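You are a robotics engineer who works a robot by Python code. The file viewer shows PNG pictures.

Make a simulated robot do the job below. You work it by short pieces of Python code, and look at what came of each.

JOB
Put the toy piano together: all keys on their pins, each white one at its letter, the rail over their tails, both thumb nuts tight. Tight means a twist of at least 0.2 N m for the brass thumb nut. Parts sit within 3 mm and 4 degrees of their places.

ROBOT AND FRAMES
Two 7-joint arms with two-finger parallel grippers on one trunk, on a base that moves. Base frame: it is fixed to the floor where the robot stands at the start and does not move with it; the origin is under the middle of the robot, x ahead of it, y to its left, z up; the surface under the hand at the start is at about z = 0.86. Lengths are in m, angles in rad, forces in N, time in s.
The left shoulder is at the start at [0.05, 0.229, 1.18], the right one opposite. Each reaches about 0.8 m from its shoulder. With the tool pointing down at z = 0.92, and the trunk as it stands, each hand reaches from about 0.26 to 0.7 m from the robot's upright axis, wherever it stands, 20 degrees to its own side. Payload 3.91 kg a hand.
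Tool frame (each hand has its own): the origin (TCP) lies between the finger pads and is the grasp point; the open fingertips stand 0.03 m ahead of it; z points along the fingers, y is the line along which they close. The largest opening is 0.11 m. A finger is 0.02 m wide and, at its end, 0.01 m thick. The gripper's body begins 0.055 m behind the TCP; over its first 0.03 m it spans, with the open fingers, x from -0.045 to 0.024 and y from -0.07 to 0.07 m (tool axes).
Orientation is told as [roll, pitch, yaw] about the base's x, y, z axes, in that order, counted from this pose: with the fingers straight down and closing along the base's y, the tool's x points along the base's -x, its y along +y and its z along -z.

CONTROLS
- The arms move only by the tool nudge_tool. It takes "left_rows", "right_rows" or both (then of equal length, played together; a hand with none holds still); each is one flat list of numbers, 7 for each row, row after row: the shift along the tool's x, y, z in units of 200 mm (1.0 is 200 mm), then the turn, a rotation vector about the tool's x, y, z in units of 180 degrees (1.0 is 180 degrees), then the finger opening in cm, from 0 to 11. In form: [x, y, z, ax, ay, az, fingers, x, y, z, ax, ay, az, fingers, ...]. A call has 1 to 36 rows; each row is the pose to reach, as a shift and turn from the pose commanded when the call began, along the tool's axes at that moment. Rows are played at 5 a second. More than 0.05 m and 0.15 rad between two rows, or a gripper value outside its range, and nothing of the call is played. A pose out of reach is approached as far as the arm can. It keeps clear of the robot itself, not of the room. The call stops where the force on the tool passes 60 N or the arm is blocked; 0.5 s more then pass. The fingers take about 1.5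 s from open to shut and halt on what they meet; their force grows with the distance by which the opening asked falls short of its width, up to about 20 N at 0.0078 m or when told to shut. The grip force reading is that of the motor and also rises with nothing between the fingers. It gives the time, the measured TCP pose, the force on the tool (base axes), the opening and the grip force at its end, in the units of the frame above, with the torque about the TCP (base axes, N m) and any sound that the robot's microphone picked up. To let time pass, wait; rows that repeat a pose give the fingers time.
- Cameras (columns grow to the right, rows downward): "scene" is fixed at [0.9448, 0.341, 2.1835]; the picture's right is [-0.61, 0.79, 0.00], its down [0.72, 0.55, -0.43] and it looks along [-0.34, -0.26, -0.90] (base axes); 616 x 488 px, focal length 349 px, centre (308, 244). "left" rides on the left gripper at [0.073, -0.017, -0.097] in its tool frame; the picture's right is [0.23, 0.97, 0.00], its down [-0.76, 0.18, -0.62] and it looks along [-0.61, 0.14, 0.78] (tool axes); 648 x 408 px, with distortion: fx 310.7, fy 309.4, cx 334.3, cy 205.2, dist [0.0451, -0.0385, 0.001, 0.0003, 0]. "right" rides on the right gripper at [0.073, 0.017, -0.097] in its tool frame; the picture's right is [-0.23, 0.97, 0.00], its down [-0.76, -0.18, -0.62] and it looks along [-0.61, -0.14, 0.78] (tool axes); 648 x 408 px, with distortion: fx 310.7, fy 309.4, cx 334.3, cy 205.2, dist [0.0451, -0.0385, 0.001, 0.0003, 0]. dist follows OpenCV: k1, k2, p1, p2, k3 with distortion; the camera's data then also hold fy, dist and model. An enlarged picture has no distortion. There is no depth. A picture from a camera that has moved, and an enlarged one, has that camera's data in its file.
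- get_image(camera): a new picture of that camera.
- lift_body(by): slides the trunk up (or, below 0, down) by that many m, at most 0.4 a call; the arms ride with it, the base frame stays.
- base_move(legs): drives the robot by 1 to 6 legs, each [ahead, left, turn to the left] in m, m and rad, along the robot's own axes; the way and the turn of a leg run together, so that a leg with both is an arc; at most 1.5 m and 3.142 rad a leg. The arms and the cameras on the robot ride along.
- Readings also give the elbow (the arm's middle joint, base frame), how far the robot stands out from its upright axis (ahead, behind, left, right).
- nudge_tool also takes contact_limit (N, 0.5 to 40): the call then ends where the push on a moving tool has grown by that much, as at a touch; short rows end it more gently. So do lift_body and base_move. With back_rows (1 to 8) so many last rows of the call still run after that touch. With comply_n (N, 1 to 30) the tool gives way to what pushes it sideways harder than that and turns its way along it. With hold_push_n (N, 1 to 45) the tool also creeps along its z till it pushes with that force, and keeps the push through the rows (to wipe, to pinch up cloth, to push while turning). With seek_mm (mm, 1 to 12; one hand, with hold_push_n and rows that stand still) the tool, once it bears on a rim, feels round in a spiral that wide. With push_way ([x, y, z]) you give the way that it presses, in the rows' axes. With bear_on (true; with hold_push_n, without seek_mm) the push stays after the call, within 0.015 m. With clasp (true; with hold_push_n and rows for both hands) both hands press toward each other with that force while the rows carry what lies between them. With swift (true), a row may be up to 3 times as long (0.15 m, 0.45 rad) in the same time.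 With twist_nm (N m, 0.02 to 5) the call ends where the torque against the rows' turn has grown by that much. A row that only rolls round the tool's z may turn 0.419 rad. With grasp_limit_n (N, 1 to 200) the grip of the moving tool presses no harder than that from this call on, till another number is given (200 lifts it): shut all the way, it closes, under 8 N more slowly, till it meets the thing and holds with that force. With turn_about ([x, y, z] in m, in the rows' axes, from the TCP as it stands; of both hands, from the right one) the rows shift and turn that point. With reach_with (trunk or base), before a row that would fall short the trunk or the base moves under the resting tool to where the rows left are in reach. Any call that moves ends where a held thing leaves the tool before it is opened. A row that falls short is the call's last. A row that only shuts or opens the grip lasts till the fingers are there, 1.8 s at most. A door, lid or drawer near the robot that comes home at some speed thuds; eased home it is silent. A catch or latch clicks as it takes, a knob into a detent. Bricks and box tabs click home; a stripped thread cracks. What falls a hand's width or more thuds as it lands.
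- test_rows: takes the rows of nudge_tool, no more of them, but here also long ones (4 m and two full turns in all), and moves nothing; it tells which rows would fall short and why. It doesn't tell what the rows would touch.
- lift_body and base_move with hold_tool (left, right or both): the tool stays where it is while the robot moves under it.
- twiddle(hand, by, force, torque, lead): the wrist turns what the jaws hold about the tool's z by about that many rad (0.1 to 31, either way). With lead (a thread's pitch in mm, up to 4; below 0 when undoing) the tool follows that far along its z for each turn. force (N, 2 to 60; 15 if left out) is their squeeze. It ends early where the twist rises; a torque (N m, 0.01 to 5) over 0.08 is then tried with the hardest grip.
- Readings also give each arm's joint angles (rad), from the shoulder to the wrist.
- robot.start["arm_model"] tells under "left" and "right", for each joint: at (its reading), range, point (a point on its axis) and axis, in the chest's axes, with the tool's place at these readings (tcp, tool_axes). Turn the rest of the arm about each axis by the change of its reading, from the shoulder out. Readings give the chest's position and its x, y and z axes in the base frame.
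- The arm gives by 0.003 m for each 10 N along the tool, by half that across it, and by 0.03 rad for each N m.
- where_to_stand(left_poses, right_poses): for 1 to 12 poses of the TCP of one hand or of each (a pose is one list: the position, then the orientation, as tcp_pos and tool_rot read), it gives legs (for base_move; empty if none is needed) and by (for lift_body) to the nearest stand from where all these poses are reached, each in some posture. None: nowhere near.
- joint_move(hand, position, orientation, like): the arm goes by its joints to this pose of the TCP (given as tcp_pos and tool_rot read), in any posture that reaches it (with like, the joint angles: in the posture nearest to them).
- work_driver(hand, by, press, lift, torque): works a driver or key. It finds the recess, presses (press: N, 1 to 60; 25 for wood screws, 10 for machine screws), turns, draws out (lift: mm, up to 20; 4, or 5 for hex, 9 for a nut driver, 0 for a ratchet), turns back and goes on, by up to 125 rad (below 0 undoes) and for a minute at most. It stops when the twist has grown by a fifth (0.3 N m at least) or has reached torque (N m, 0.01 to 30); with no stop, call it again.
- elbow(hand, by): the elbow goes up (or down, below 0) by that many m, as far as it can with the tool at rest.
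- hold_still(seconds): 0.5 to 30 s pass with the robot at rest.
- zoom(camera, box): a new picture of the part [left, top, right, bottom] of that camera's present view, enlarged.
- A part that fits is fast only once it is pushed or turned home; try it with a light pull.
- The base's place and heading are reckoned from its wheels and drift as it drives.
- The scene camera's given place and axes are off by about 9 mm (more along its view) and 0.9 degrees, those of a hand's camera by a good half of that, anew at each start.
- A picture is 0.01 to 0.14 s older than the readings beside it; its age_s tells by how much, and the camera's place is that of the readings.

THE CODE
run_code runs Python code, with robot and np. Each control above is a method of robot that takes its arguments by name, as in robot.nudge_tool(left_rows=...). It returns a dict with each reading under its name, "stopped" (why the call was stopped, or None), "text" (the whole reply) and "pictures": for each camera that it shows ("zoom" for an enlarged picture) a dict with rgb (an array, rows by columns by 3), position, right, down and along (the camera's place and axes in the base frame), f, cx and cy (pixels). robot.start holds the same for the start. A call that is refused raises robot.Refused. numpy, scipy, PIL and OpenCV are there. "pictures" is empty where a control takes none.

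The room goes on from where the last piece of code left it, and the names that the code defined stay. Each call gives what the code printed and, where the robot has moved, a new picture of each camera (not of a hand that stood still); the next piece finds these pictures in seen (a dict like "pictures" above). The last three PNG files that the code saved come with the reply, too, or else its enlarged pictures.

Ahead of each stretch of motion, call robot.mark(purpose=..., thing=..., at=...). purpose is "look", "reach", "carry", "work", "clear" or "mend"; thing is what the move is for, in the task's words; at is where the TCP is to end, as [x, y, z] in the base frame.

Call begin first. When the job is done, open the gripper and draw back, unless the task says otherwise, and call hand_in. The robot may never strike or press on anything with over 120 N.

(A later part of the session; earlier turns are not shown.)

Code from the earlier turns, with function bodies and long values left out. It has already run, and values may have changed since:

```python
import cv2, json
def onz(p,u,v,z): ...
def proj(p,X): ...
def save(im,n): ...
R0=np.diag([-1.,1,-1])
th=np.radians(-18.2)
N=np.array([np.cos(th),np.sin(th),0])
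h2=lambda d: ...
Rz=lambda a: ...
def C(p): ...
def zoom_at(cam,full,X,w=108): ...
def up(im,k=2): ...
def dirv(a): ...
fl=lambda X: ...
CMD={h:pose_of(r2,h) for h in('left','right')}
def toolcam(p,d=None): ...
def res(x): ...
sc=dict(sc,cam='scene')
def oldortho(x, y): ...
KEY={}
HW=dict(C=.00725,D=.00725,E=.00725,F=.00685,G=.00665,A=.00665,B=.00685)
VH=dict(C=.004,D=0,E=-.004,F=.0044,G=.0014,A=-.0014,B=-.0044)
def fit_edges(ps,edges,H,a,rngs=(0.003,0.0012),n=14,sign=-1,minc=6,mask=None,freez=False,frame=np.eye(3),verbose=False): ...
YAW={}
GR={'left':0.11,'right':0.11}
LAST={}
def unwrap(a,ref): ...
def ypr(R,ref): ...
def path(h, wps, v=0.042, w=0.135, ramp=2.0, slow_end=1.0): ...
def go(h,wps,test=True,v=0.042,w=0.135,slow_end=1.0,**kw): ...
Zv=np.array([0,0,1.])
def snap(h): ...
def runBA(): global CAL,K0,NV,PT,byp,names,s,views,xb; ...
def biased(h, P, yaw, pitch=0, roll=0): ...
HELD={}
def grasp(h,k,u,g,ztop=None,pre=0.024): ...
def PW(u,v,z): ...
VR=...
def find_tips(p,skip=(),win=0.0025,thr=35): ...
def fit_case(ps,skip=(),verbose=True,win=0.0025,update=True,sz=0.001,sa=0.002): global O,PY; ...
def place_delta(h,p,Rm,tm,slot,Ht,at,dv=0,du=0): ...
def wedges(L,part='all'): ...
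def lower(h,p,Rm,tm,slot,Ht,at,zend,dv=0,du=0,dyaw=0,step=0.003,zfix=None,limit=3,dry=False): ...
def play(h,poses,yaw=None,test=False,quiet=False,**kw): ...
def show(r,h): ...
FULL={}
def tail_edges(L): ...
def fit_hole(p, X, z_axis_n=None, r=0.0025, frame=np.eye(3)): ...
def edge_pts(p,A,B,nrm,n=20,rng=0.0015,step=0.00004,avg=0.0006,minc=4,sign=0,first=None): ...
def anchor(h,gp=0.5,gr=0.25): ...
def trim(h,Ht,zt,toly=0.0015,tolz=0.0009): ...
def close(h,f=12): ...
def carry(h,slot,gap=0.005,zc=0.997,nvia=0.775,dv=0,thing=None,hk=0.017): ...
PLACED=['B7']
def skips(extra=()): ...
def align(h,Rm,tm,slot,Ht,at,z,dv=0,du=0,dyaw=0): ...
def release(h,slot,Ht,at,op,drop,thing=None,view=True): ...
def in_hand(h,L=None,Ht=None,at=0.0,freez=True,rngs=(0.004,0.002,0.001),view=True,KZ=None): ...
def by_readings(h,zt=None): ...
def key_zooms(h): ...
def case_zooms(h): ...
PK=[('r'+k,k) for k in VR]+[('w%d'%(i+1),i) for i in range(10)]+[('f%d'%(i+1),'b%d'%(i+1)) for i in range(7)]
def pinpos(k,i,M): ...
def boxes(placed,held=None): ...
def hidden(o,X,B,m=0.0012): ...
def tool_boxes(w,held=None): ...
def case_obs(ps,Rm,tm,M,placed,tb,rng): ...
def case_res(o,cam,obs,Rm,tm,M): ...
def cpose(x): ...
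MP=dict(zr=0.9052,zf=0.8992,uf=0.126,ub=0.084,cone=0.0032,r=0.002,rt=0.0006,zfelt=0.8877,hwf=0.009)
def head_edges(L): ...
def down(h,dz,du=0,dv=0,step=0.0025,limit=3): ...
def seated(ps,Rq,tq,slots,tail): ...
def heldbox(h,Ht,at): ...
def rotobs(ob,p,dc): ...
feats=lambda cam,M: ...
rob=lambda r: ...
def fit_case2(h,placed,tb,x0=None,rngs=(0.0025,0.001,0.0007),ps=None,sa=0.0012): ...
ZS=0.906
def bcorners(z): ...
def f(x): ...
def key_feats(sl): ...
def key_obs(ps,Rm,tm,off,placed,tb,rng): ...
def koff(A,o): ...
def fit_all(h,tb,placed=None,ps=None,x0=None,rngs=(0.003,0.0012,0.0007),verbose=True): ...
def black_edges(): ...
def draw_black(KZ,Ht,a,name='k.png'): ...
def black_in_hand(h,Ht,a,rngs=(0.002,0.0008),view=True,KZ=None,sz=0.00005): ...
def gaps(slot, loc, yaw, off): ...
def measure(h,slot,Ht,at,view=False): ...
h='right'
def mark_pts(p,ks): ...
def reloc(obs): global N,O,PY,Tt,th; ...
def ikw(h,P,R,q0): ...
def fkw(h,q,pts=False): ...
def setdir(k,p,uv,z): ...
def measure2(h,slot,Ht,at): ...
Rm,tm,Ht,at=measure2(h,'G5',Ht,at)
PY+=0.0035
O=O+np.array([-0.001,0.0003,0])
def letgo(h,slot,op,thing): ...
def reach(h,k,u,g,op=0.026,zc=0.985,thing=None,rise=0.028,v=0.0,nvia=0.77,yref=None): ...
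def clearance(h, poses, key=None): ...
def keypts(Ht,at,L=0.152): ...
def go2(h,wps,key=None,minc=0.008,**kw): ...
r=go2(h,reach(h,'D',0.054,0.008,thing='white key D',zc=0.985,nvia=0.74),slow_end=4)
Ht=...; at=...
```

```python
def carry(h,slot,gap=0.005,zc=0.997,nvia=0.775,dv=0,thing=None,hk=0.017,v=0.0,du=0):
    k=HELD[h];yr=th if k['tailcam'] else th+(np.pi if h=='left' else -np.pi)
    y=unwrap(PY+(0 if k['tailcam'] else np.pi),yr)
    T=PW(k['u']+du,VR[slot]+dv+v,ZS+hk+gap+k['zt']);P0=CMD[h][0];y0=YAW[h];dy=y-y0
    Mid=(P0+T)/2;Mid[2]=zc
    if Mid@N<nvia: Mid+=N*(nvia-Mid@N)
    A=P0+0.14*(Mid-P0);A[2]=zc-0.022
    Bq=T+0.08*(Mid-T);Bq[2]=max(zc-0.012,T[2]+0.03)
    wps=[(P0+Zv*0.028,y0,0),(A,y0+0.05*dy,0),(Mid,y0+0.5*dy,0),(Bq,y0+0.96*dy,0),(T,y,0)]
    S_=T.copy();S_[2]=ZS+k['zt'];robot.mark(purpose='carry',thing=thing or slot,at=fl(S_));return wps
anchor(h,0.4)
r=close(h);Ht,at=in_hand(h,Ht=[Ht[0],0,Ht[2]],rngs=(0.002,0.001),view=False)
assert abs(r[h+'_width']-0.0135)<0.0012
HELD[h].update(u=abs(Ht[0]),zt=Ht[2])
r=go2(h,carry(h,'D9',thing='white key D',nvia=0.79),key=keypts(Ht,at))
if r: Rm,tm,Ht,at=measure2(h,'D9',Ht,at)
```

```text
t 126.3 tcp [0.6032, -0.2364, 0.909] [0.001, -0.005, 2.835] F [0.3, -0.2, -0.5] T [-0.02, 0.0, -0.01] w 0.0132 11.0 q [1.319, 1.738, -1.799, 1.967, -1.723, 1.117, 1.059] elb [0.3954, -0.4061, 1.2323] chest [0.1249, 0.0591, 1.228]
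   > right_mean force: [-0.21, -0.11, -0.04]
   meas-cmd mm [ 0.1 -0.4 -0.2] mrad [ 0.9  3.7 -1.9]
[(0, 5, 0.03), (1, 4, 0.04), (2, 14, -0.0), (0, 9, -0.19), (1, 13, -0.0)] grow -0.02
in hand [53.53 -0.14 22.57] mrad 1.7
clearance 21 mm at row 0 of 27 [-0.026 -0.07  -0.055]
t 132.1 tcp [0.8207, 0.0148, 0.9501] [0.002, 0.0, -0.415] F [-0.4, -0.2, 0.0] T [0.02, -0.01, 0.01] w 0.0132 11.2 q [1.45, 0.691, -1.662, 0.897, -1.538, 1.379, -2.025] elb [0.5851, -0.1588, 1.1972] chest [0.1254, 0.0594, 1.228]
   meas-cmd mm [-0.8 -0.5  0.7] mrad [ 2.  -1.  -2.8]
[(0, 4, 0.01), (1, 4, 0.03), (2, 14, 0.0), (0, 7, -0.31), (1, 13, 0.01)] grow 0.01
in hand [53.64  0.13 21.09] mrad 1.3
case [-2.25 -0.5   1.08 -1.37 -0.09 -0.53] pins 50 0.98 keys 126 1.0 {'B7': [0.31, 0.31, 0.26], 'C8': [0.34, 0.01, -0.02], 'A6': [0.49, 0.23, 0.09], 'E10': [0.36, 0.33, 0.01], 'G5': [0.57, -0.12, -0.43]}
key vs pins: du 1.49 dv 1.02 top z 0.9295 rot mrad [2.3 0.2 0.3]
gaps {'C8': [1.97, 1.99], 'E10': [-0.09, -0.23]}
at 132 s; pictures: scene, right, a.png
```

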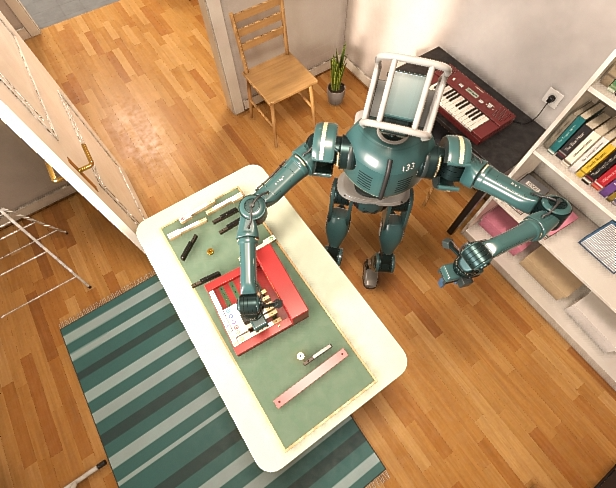

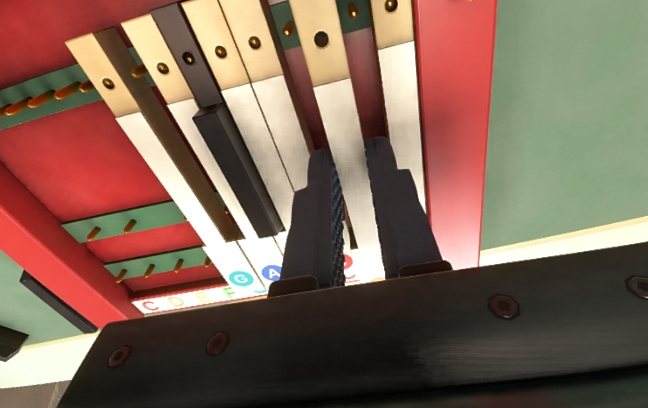

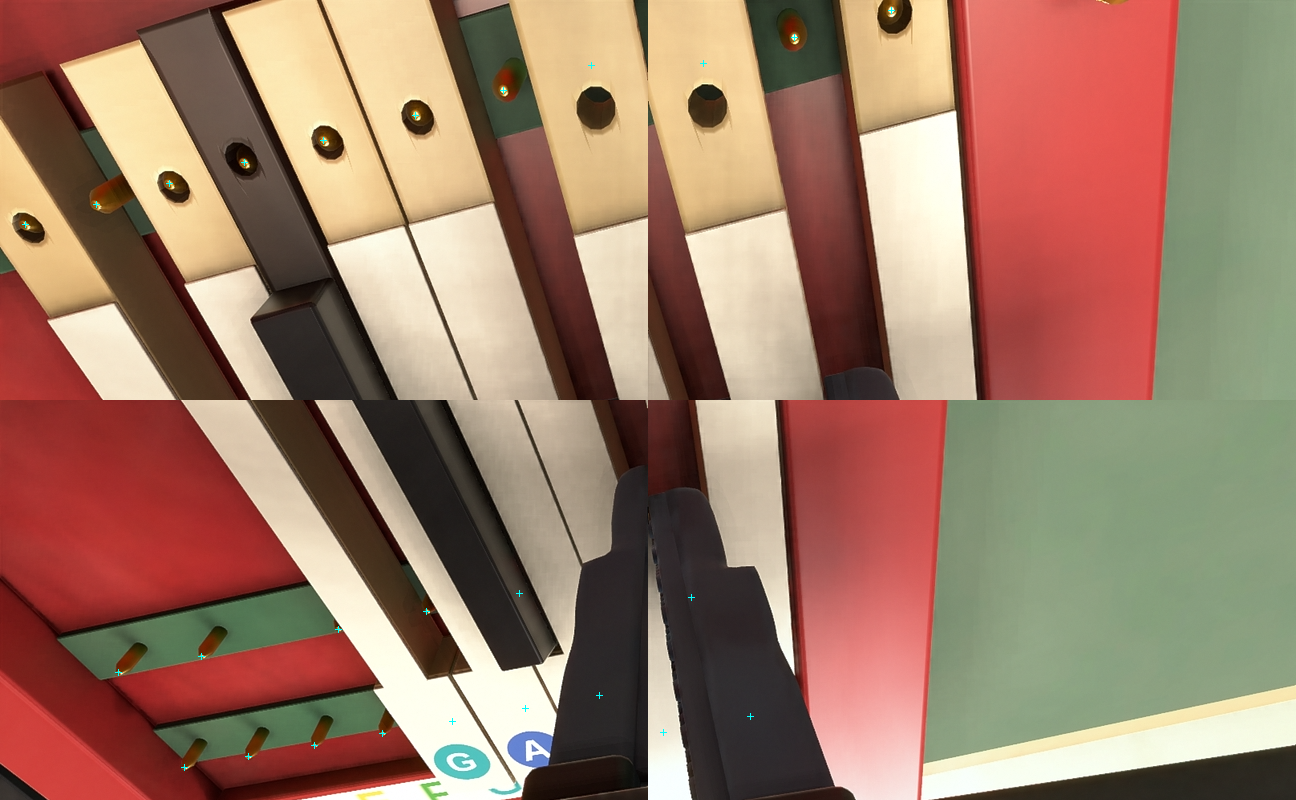

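```python
def vis_edges(e,Ht,a,cam,w):
    out=[];R=R0@Rz(a)
    for A,B,n in e:
        X=np.linspace(A,B,41);v=~hidden(cam,Ht+X@R.T,tool_boxes(w),0.0009);i=0
        while i<41:
            if v[i]:
                j=i
                while j<40 and v[j+1]: j+=1
                if j-i>=3: out.append((X[i],X[j],np.array(n)))
                i=j
            i+=1
    return out
def in_hand(h,L=None,Ht=None,at=0.0,freez=True,rngs=(0.004,0.002,0.001),view=True,KZ=None):
    k=HELD[h];L=L or k['k'][0];KZ=KZ or key_zooms(h);tc=k['tailcam'];a=at+(0 if tc else np.pi);Ht=np.array(Ht,float)
    e=k.get('edges') or (tail_edges(L)+[([-.012,s*HW[L],-.0008],[.011,s*HW[L],-.0008],[0,s,0]) for s in(1,-1)][:0] if tc else head_edges(L))
    e=vis_edges(e,Ht,a,toolcam(KZ[0])['position'],LAST[h][h+'_width']+0.0008)
    Ht,a=fit_edges([toolcam(p) for p in KZ],e,Ht,a,frame=R0,verbose=True,rngs=rngs,freez=freez)
    print('in hand',(Ht*1e3).round(2),'mrad',round(unwrap(a-(0 if tc else np.pi),0)*1e3,1))
    if view:
        ims=[]
        for p in KZ:
            im=p['rgb'][:400].copy()
            for A,B,_ in e:
                for X in np.linspace(A,B,9):
                    u,v=proj(toolcam(p),Ht+R0@Rz(a)@X)
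                    if abs(u)<2000 and abs(v)<2000: cv2.circle(im,(int(round(u)),int(round(v))),1,(0,0,255),-1)
            ims.append(im)
        save(np.hstack(ims),'k.png')
    return Ht,a
O=O+np.array([-0.0012,-0.0002,0]);
Rm,tm,Ht,at=measure(h,'D9',Ht,at)
r=align(h,Rm,tm,'D9',Ht,at,0.9252,dv=0.0,du=0.0)
Rm,tm,Ht,at=measure(h,'D9',Ht,at)
```

```text
[(0, 12, 0.01), (1, 10, 0.01), (3, 14, -0.0), (0, 11, 0.01), (1, 12, -0.01), (2, 14, 0.0)] grow 0.0
in hand [53.76  0.15 20.73] mrad 1.4
case [-1.05 -0.3   1.08 -1.34 -0.09 -0.53] pins 50 0.98 keys 126 1.0 {'B7': [0.31, 0.31, 0.26], 'C8': [0.34, 0.01, -0.02], 'A6': [0.49, 0.23, 0.09], 'E10': [0.37, 0.33, 0.0], 'G5': [0.58, -0.11, -0.43]}
key vs pins: du 1.38 dv 1.04 top z 0.9298 rot mrad [2.3 0.2 0.4]
gaps {'C8': [1.99, 2.02], 'E10': [-0.11, -0.26]}
key vs pins: du 1.38 dv 1.04 top z 0.9298 rot mrad [2.3 0.2 0.4]
t 132.7 tcp [0.8202, 0.0144, 0.9454] [0.002, 0.002, -0.415] F [0.8, -0.1, -0.8] T [0.05, 0.0, -0.02] w 0.0132 10.3 q [1.442, 0.693, -1.663, 0.904, -1.539, 1.37, -2.018] elb [0.5815, -0.1609, 1.1933] chest [0.1254, 0.0594, 1.228]
   meas-cmd mm [-0.   0.9  0. ] mrad [ 2.6 -0.1 -4. ]
[(0, 12, -0.02), (1, 10, 0.01), (3, 14, -0.0), (0, 10, -0.02), (1, 12, -0.01), (2, 14, 0.0)] grow -0.02
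in hand [5.362e+01 5.000e-02 2.132e+01] mrad 1.6
case [-0.29  1.35  0.78 -3.2   0.11 -0.46] pins 51 0.98 keys 120 1.0 {'B7': [0.33, 0.29, 0.24], 'C8': [0.35, -0.02, -0.02], 'A6': [0.53, 0.2, 0.07], 'E10': [0.39, 0.34, 0.04], 'G5': [0.58, -0.16, -0.45]}
key vs pins: du -0.22 dv 0.22 top z 0.9240 rot mrad [ 2.6  0.2 -0.7]
gaps {'C8': [1.07, 1.04], 'E10': [0.85, 0.76]}
at 133 s; pictures: scene, right, 457_zoom.png, 458_zoom.png, 459_zoom.png
```

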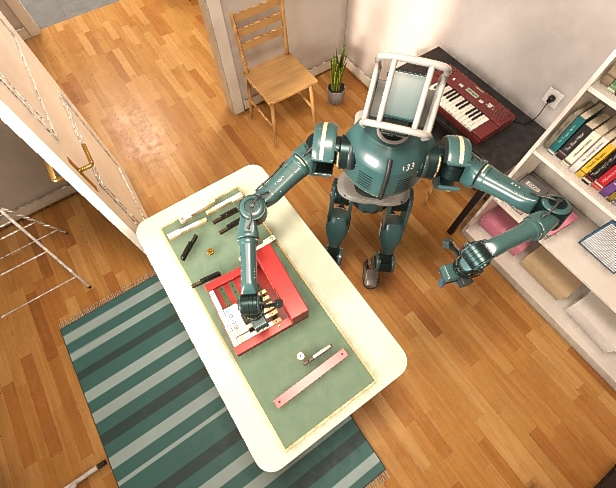

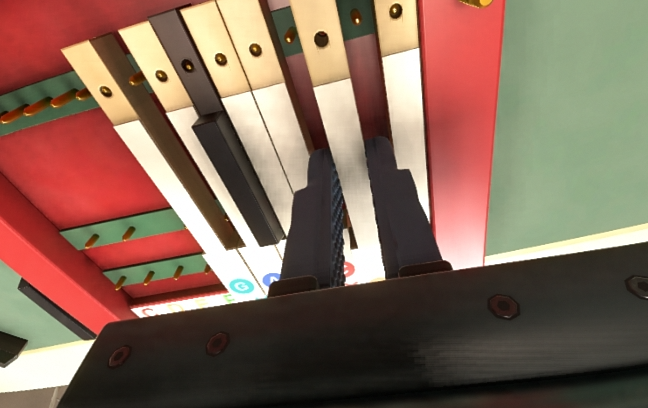

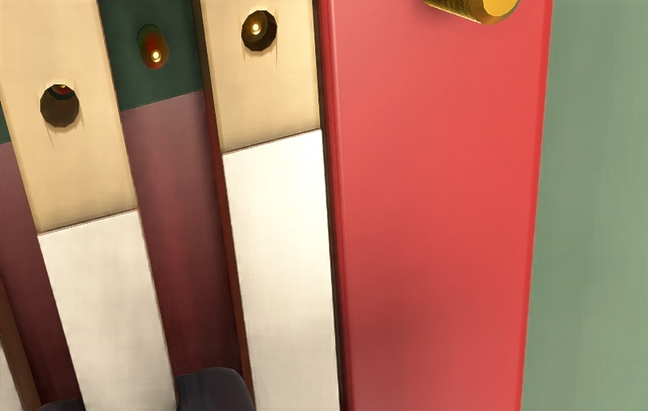

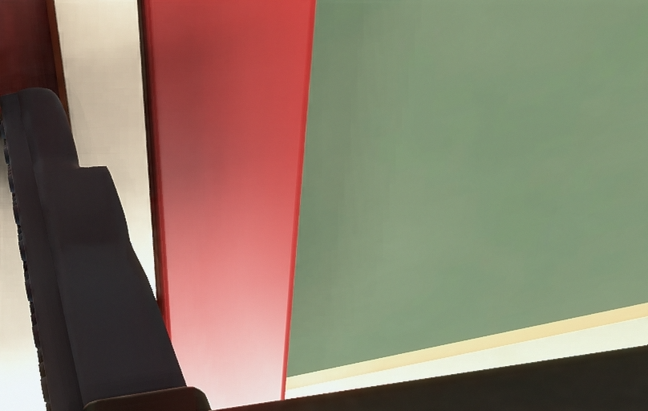

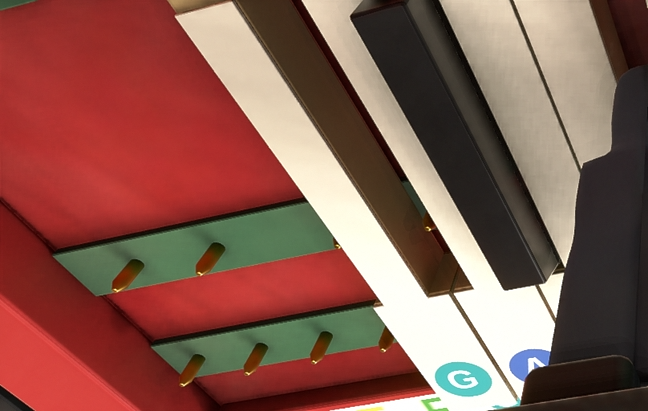

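```python
r=down(h,0.0190,limit=3.5)
Rm2,tm2,Ht2,at2=measure(h,'D9',Ht,at,view=True)
```

```text
t 134.6 tcp [0.82, 0.0144, 0.9265] [0.002, 0.0, -0.415] F [0.7, 0.7, 1.8] T [-0.04, -0.05, 0.03] w 0.0132 11.0 q [1.408, 0.681, -1.663, 0.881, -1.543, 1.337, -2.028] elb [0.5816, -0.1578, 1.1853] chest [0.1253, 0.0594, 1.228]
   meas-cmd mm [-1.  -0.   0.4] mrad [ 2.7 -1.4 -2.8]
[(0, 12, -0.0), (1, 10, 0.01), (3, 14, -0.0), (0, 10, 0.0), (1, 12, -0.01), (2, 14, 0.0)] grow -0.02
in hand [53.37 -0.06 22.29] mrad 1.1
case [-1.06  0.45  0.21 -1.17  0.82 -0.52] pins 36 1.0 keys 108 0.97 {'B7': [0.35, 0.27, 0.17], 'C8': [0.36, -0.04, -0.09], 'A6': [0.53, 0.16, -0.01], 'E10': [0.39, 0.34, 0.04], 'G5': [0.6, -0.24, -0.56]}
key vs pins: du -0.18 dv -0.54 top z 0.9050 rot mrad [ 3.1 -0.2 -1. ]
gaps {'C8': [0.34, 0.31], 'E10': [1.64, 1.57]}
at 135 s; pictures: scene, right, k.png
```

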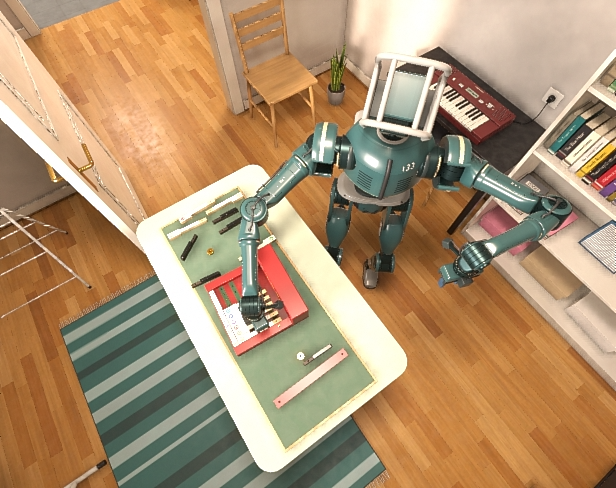

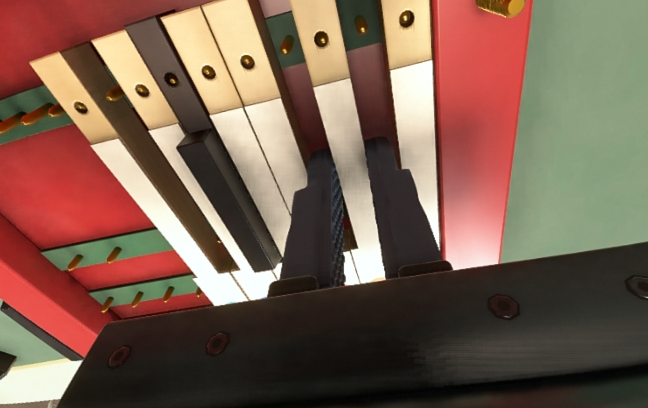

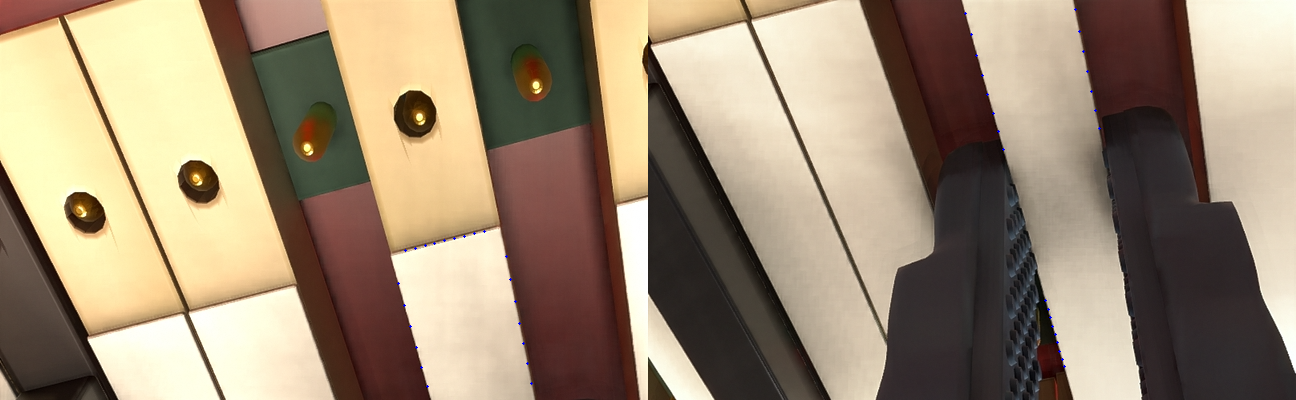

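```python
letgo(h,'D9',0.0168,'white key D');anchor(h,0.4)
wps=reach(h,'F',0.141,0.0055,op=0.036,zc=1.04,nvia=0,v=VH['F'],thing='white key F')
G=wps[-1][0];wps[1][0][2]=1.015;wps[3]=(G+0.05*(wps[2][0]-G)*[1,1,0]+Zv*0.11,wps[5][1]+0.04*(wps[0][1]-wps[5][1]),0.036);wps[4]=(G+Zv*0.07,wps[5][1],0.036)
r=go2(h,wps,slow_end=5)
if r:
    hw=HW['F'];vh=VH['F']
    HELD[h]['edges']=[([.078,s*hw,0],[.098,s*hw,0],[0,s,0]) for s in(1,-1)]+[([.105,vh+s*.01127,0],[.15,vh+s*.01127,0],[0,s,0]) for s in(1,-1)]+[([.1016,hw+.001,0],[.1016,vh+.0102,0],[-1,0,0]),([.1519,vh-.009,0],[.1519,vh+.009,0],[1,0,0])]
    Ht,at=in_hand(h,Ht=by_readings(h),rngs=(0.003,0.0015,0.001))
```

```text
t 135.5 tcp [0.8199, 0.0141, 0.926] [0.002, 0.0, -0.415] F [-0.2, -0.5, -0.5] T [-0.03, -0.02, 0.0] w 0.0172 0.1 q [1.407, 0.681, -1.663, 0.883, -1.543, 1.337, -2.028] elb [0.5842, -0.1604, 1.1848] chest [0.1254, 0.0594, 1.228]
   > right_mean force: [0.01, -0.19, 0.44]
   meas-cmd mm [-0.3  0.  -0. ] mrad [ 2.8 -1.6 -3.1]
clearance 10 mm at row 29 of 31 [ 0.024 -0.05  -0.055]
t 142.2 tcp [0.524, -0.1687, 0.9121] [-0.002, 0.001, 2.813] F [0.2, 1.1, -0.4] T [0.03, 0.01, -0.03] w 0.0354 0.0 q [1.386, 1.738, -1.937, 2.311, -1.941, 1.152, 1.471] elb [0.3927, -0.4067, 1.2305] chest [0.1247, 0.0582, 1.2319]
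   meas-cmd mm [-0.6  1.2  0.4] mrad [ 1.2 -1.5  0.9]
by readings [141.96  -3.34  25.06]
[(0, 13, -0.01), (1, 14, 0.02), (2, 8, 0.02), (3, 6, -0.02), (4, 14, -0.0), (2, 11, 0.01), (3, 12, -0.0), (5, 14, 0.01)] grow -0.0
in hand [141.97  -2.89  25.99] mrad 2.4
at 142 s; pictures: scene, right, k.png
```

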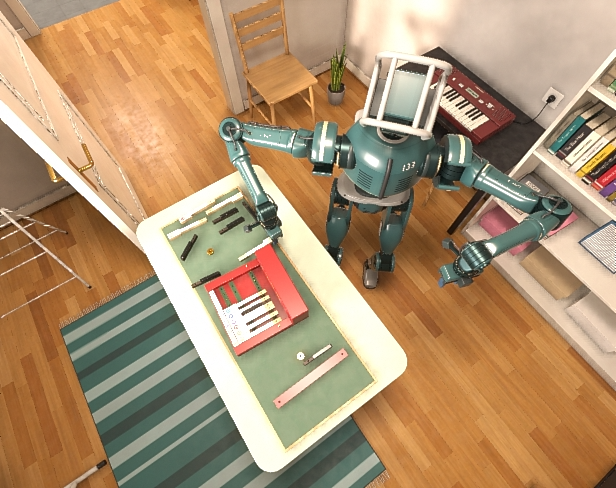

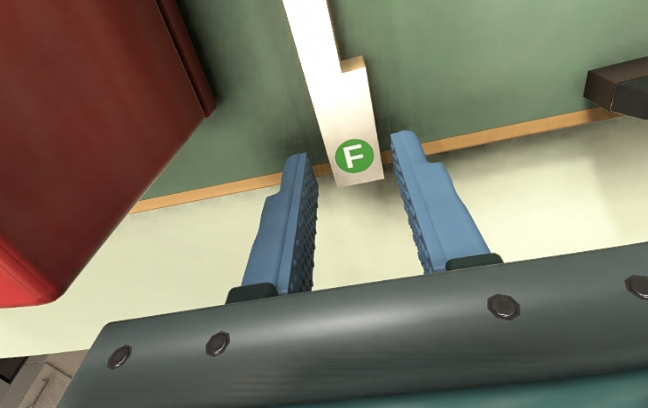

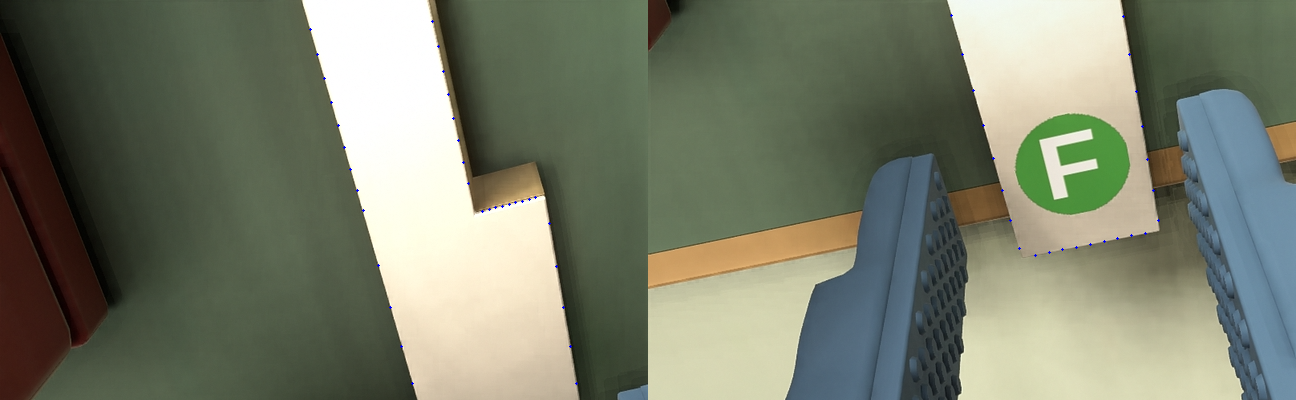

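```python
anchor(h,0.4)
trim(h,np.array([0,Ht[1]+VH['F'],0.0256]),0.0236)
r=close(h,20);Ht,at=in_hand(h,Ht=[Ht[0],-VH['F'],0.0238],rngs=(0.002,0.001))
KF0=key_zooms(h)
```

```text
t 142.6 tcp [0.5248, -0.1698, 0.9113] [0.0, 0.001, 2.813] F [0.1, -0.2, 0.3] T [-0.04, -0.01, 0.0] w 0.0354 0.0 q [1.381, 1.74, -1.943, 2.306, -1.946, 1.143, 1.468] elb [0.3927, -0.4067, 1.2305] chest [0.1247, 0.0581, 1.2319]
   meas-cmd mm [-0.6  0.1 -0.4] mrad [-0.6 -1.5  0.7]
t 143.4 tcp [0.5249, -0.1698, 0.9112] [0.0, 0.001, 2.813] F [0.0, 0.0, -0.3] T [0.01, -0.04, 0.02] w 0.0216 20.0 q [1.381, 1.738, -1.943, 2.306, -1.946, 1.143, 1.468] elb [0.3927, -0.4067, 1.2305] chest [0.1248, 0.0582, 1.2319]
   > right_mean force: [-0.03, 0.07, 0.03]
   meas-cmd mm [-0.5  0.1 -0.5] mrad [-0.7 -1.6  0.6]
[(0, 13, -0.0), (1, 14, 0.01), (2, 12, 0.01), (3, 10, -0.01), (4, 14, -0.0), (2, 9, 0.01), (3, 12, -0.01), (5, 12, -0.0)] grow -0.02
in hand [141.86  -4.56  22.94] mrad 2.0
at 143 s; pictures: scene, right, k.png
```

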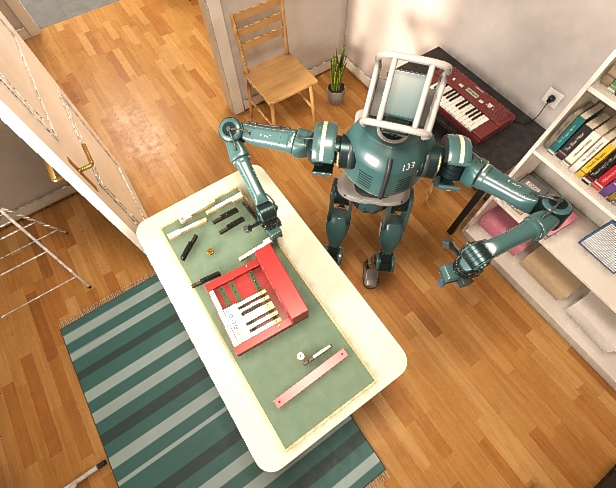

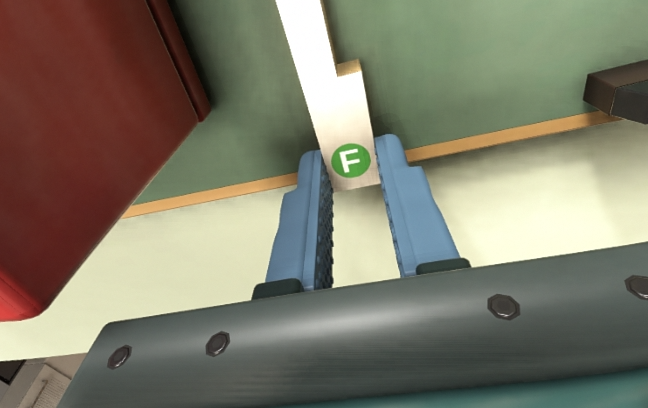

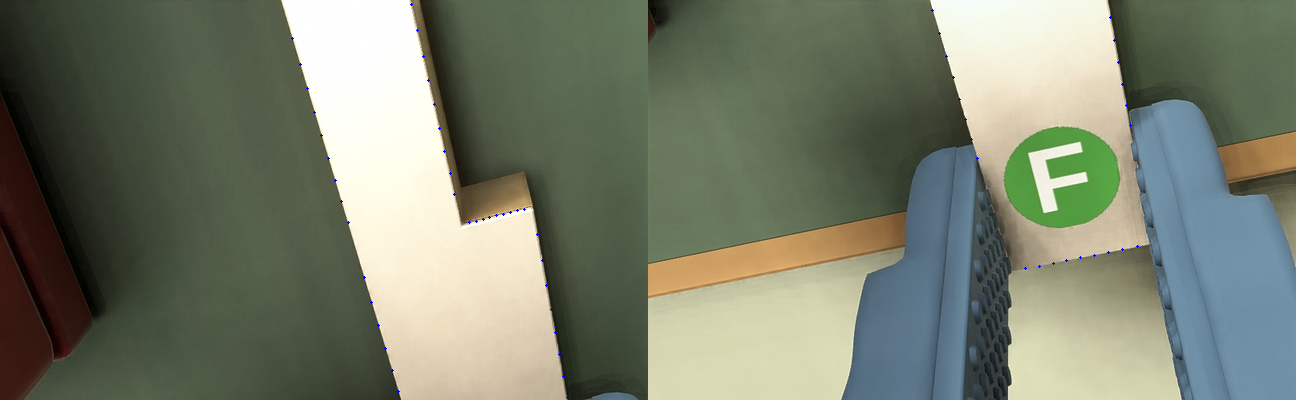

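```python
HELD[h].update(u=0.1418,zt=0.0235)
robot.mark(purpose='carry',thing='white key F',at=fl(PW(0.1418,VR['F4']+VH['F'],0.936)))
r=go(h,[(CMD[h][0]+Zv*0.035,YAW[h],0)],v=0.02)
KF1=key_zooms(h)
def shoulder_px(KZ):
    c=toolcam(KZ[0]);R=R0@Rz(at);uv=edge_pts(c,Ht+R@[.1016,0.009,0],Ht+R@[.1016,0.014,0],R@[-1,0,0],n=10,rng=0.002,sign=-1)
    c2=toolcam(KZ[1]);uv2=edge_pts(c2,Ht+R@[.1519,-0.002,0],Ht+R@[.1519,0.01,0],R@[1,0,0],n=10,rng=0.002,sign=-1)
    return np.median(onz(c,uv[:,0],uv[:,1],Ht[2])[:,0])*1e3,np.median(onz(c2,uv2[:,0],uv2[:,1],Ht[2])[:,0])*1e3
print(shoulder_px(KF0),shoulder_px(KF1))
Ht,at=in_hand(h,Ht=Ht,at=at,rngs=(0.002,0.001),KZ=KF1)
```

```text
t 144.6 tcp [0.5237, -0.1707, 0.9471] [0.0, 0.001, 2.813] F [-0.9, -0.9, 0.7] T [0.03, -0.01, -0.01] w 0.0213 20.1 q [1.435, 1.805, -1.841, 2.365, -1.845, 1.271, 1.424] elb [0.3776, -0.4126, 1.2316] chest [0.1241, 0.0579, 1.2296]
   meas-cmd mm [-0.3 -0.1  1.9] mrad [ 0.2 -1.2  0.4]
(np.float64(40.271936636412306), np.float64(-10.005579507389346)) (np.float64(40.271715798909305), np.float64(-9.687725117970045))
[(0, 13, -0.01), (1, 14, 0.01), (2, 12, 0.02), (3, 10, 0.0), (4, 14, -0.01), (2, 9, 0.01), (3, 12, -0.0), (5, 6, -0.01)] grow 0.04
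in hand [141.54  -4.7   23.9 ] mrad 2.3
at 145 s; pictures: scene, right, k.png
```

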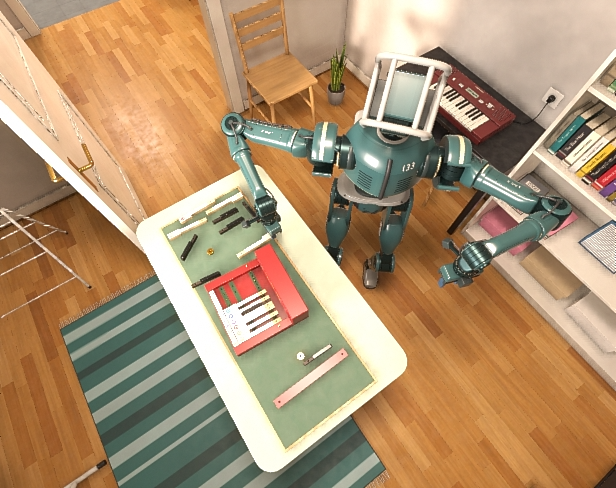

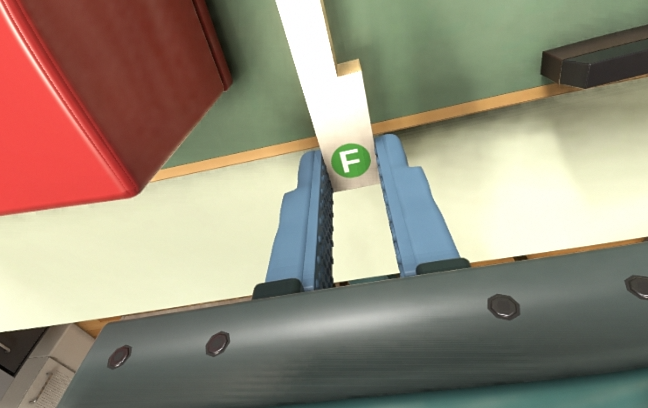

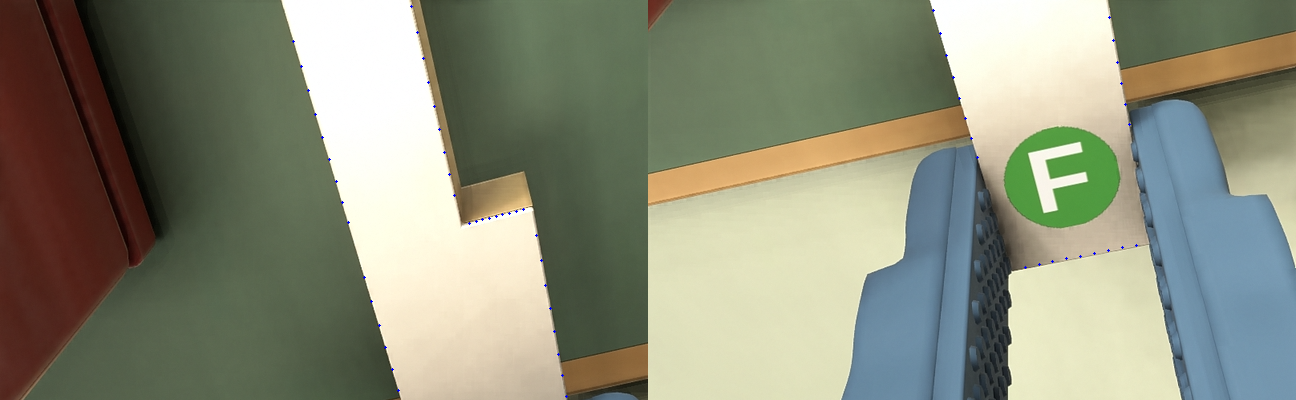

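```python
Ht=np.array([0.1418,-0.0046,0.0234]);y=unwrap(PY,th);P0=CMD[h][0];y0=YAW[h]
T=PW(0.1418,VR['F4']+VH['F']-0.0008,ZS+0.017+0.005+0.0234);M=(P0+T)/2;M[2]=1.045
wps=[(np.r_[P0[:2],1.0],y0,0),(np.r_[(P0+0.15*(M-P0))[:2],1.038],y0+0.05*(y-y0),0),(M,y0+0.45*(y-y0),0),(np.r_[(T+0.08*(M-T))[:2],1.025],y0+0.95*(y-y0),0),(T+Zv*0.025,y,0),(T,y,0)]
r=go2(h,wps,key=keypts(Ht,at))
if r:
    print(shoulder_px(key_zooms(h)))
    Rm,tm,Ht,at=measure2(h,'F4',Ht,at)
```

```text
clearance 18 mm at row 22 of 29 [ 0.161 -0.016  0.04 ]
t 150.8 tcp [0.854, -0.1285, 0.9487] [-0.002, -0.002, -0.409] F [0.4, 0.2, -0.9] T [-0.02, -0.03, 0.0] w 0.0213 20.1 q [1.401, 0.864, -1.595, 0.731, -1.531, 1.386, -2.374] elb [0.5718, -0.212, 1.1956] chest [0.125, 0.0588, 1.2311]
   meas-cmd mm [ 0.9  0.2 -2.2] mrad [-1.4 -1.7  2.8]
(np.float64(40.01931365373137), np.float64(-10.355595631796326))
[(0, 13, -0.01), (1, 14, 0.01), (2, 12, 0.01), (3, 10, -0.01), (4, 14, -0.01), (2, 9, 0.02), (3, 12, -0.0), (5, 14, -0.0)] grow 0.02
in hand [141.56  -4.55  23.37] mrad 2.0
case [ 0.46  0.76 -0.26 -2.25  0.04  0.24] pins 54 0.81 keys 71 0.96 {'B7': [-0.01, 0.05, 0.74], 'C8': [-0.04, -0.01, 0.15], 'A6': [0.16, 0.18, 0.75], 'E10': [-0.0, 0.0, -0.0], 'G5': [0.2, 0.16, 0.26], 'D9': [-0.07, -0.02, 0.13]}
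key vs pins: du 1.54 dv -1.43 top z 0.9259 rot mrad [ 0.8 -2.4  7.1]
gaps {'G5': [1.86, 1.54]}
at 151 s; pictures: scene, right, a.png
```

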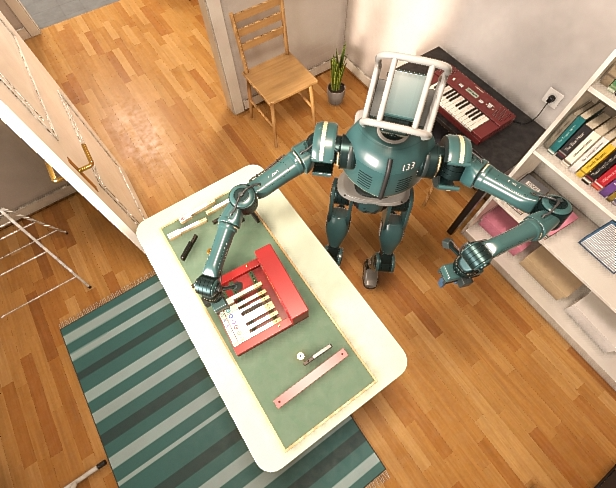

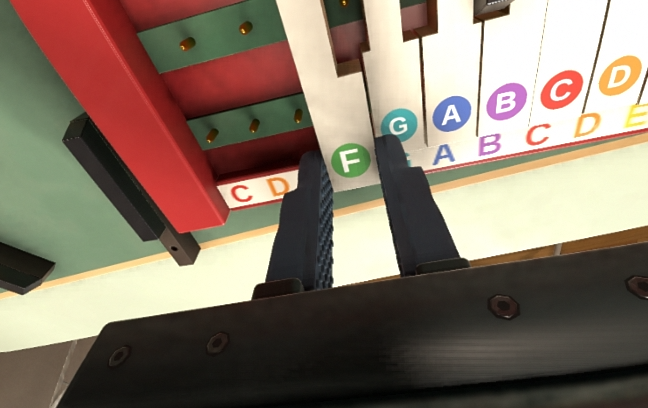

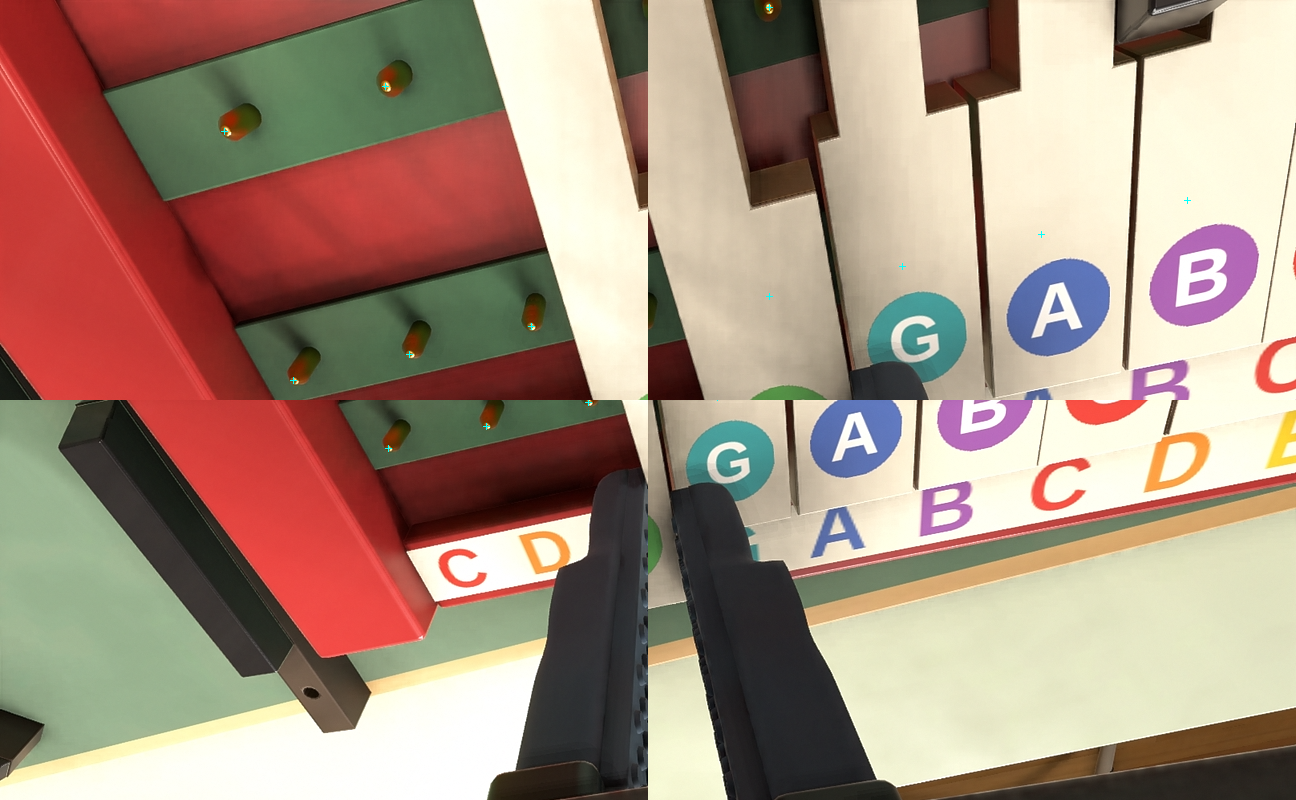

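```python
r=align(h,Rm,tm,'F4',Ht,at,0.9245,dv=0.0002,du=-0.0003)
Rm,tm,Ht,at=measure(h,'F4',Ht,at)
SF=zoom_at('scene',sc,PW(0.03,VR['F4'],0.91),w=102);save(up(SF['rgb']),'a.png')
```

```text
key vs pins: du 1.54 dv -1.43 top z 0.9259 rot mrad [ 0.8 -2.4  7.1]
t 151.4 tcp [0.8546, -0.1268, 0.9501] [0.001, -0.002, -0.417] F [0.3, 0.0, -0.4] T [0.0, -0.01, 0.0] w 0.0213 19.7 q [1.403, 0.867, -1.595, 0.74, -1.534, 1.388, -2.358] elb [0.5682, -0.2147, 1.1952] chest [0.1249, 0.0589, 1.2311]
   meas-cmd mm [1.9 0.5 1.8] mrad [-1.4 -2.2  1.8]
[(0, 13, 0.0), (1, 14, 0.02), (2, 13, 0.01), (3, 10, -0.01), (4, 14, -0.0), (2, 9, -0.02), (3, 12, -0.02), (5, 14, 0.0)] grow -0.0
in hand [141.62  -4.45  23.27] mrad 1.0
case [ 0.37  1.03  1.28 -1.72 -0.4  -0.07] pins 59 0.86 keys 73 0.92 {'B7': [-0.02, 0.05, 0.74], 'C8': [-0.07, -0.01, 0.14], 'A6': [0.19, 0.17, 0.78], 'E10': [-0.0, -0.0, -0.0], 'G5': [0.24, 0.17, 0.28], 'D9': [-0.06, -0.01, 0.09]}
key vs pins: du 0.41 dv 0.68 top z 0.9274 rot mrad [-1.5 -3.  -2.5]
gaps {'G5': [0.74, 0.91]}
at 151 s; pictures: scene, a.png
```

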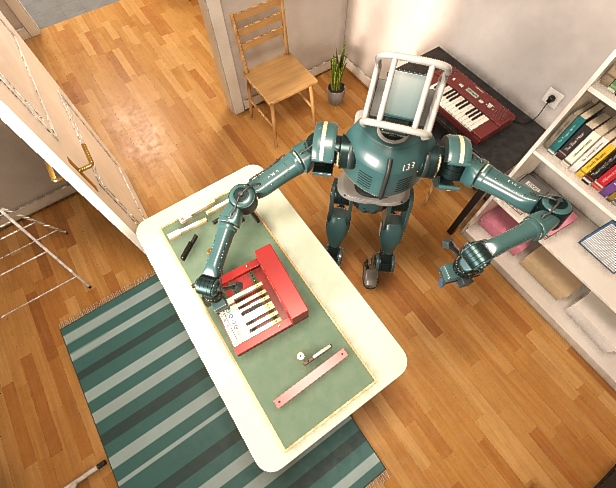

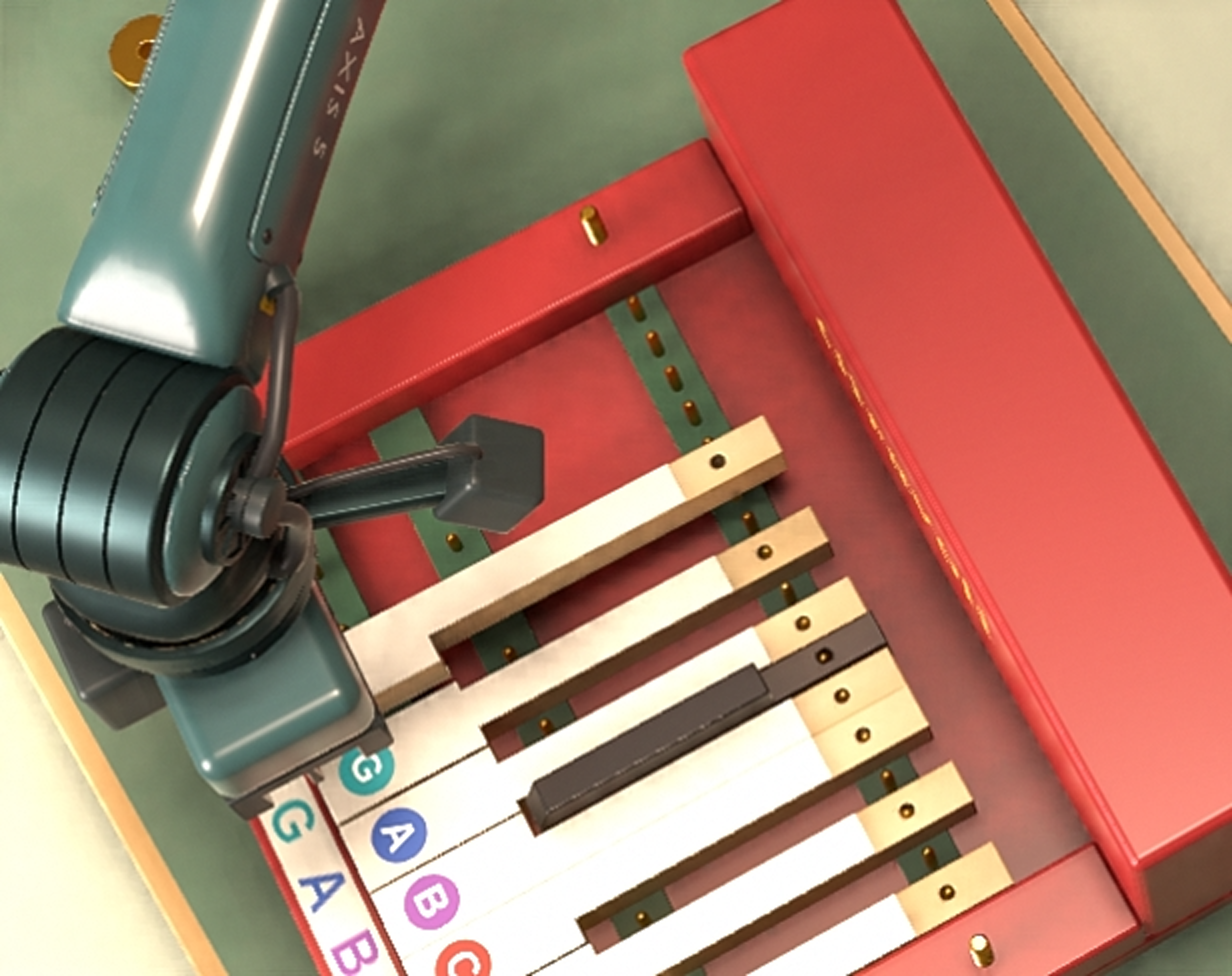

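```python
c=C(SF);hs={'F4':(717,461),'G5':(765,551),'A6':(802,622),'B7':(841,695),'C8':(862,734),'D9':(907,810),'E10':(947,891)}
X={k:onz(c,u/2-.25,v/2-.25,0.9266 if k=='F4' else 0.9052) for k,(u,v) in hs.items()}
e=X['E10']-X['G5'];a=np.arctan2(e[1],e[0])-np.pi/2
for k in X: print(k,(((X[k]-X['G5'])@Rz(a))[:2]*1e3-[0,(VR[k]-VR['G5'])*1e3]).round(2),end=' ')
r=lower(h,FULL[h],Rm,tm,'F4',Ht,at,0.9112,dv=0.0004,du=-0.0003,dyaw=-0.001,zfix=0.9252,step=0.0025,limit=3.5)
Rm2,tm2,Ht2,at2=measure(h,'F4',Ht,at,view=True)
SF=zoom_at('scene',sc,PW(0.03,VR['F4'],0.91),w=102);save(up(SF['rgb']),'a.png')
```

```text
F4 [0.54 0.31] G5 [0. 0.] A6 [ 0.27 -0.05] B7 [0.29 0.18] C8 [ 0.26 -0.78] D9 [-0.89 -0.43] E10 [0.   0.09] key vs pins: du 0.41 dv 0.68 top z 0.9274 rot mrad [-1.5 -3.  -2.5]
t 153.8 tcp [0.8523, -0.128, 0.9351] [0.001, -0.002, -0.417] F [-0.8, 1.1, 0.3] T [0.01, -0.02, -0.01] w 0.0213 19.5 q [1.374, 0.859, -1.593, 0.728, -1.529, 1.36, -2.363] elb [0.5697, -0.2144, 1.1891] chest [0.1249, 0.0589, 1.2311]
   > stopped in row 8 (right hand): the force on the tool changed by as much as was asked; the commanded pose now lies on the row's line, as far along as the tool got
   meas-cmd mm [ 1.2  0.3 -0. ] mrad [-0.5 -2.1  0.2]
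[(0, 14, -0.04), (1, 14, -0.0), (2, 13, 0.07), (3, 10, 0.02), (4, 14, -0.02), (2, 9, 0.04), (3, 12, 0.01), (5, 9, -0.05)] grow 0.24
in hand [140.33  -5.2   25.3 ] mrad 6.0
case [ 0.53  1.71  1.29 -1.61 -0.16 -0.15] pins 65 0.85 keys 68 0.97 {'B7': [0.08, 0.06, 0.76], 'C8': [0.03, -0.01, 0.05], 'A6': [0.25, 0.19, 0.75], 'E10': [0.0, 0.0, 0.0], 'G5': [0.25, 0.19, 0.22], 'D9': [-0.07, -0.01, 0.11]}
key vs pins: du 0.60 dv -0.81 top z 0.9105 rot mrad [-0.1 -2.   2.2]
gaps {'G5': [1.7, 1.61]}
at 154 s; pictures: scene, right, k.png, a.png
```

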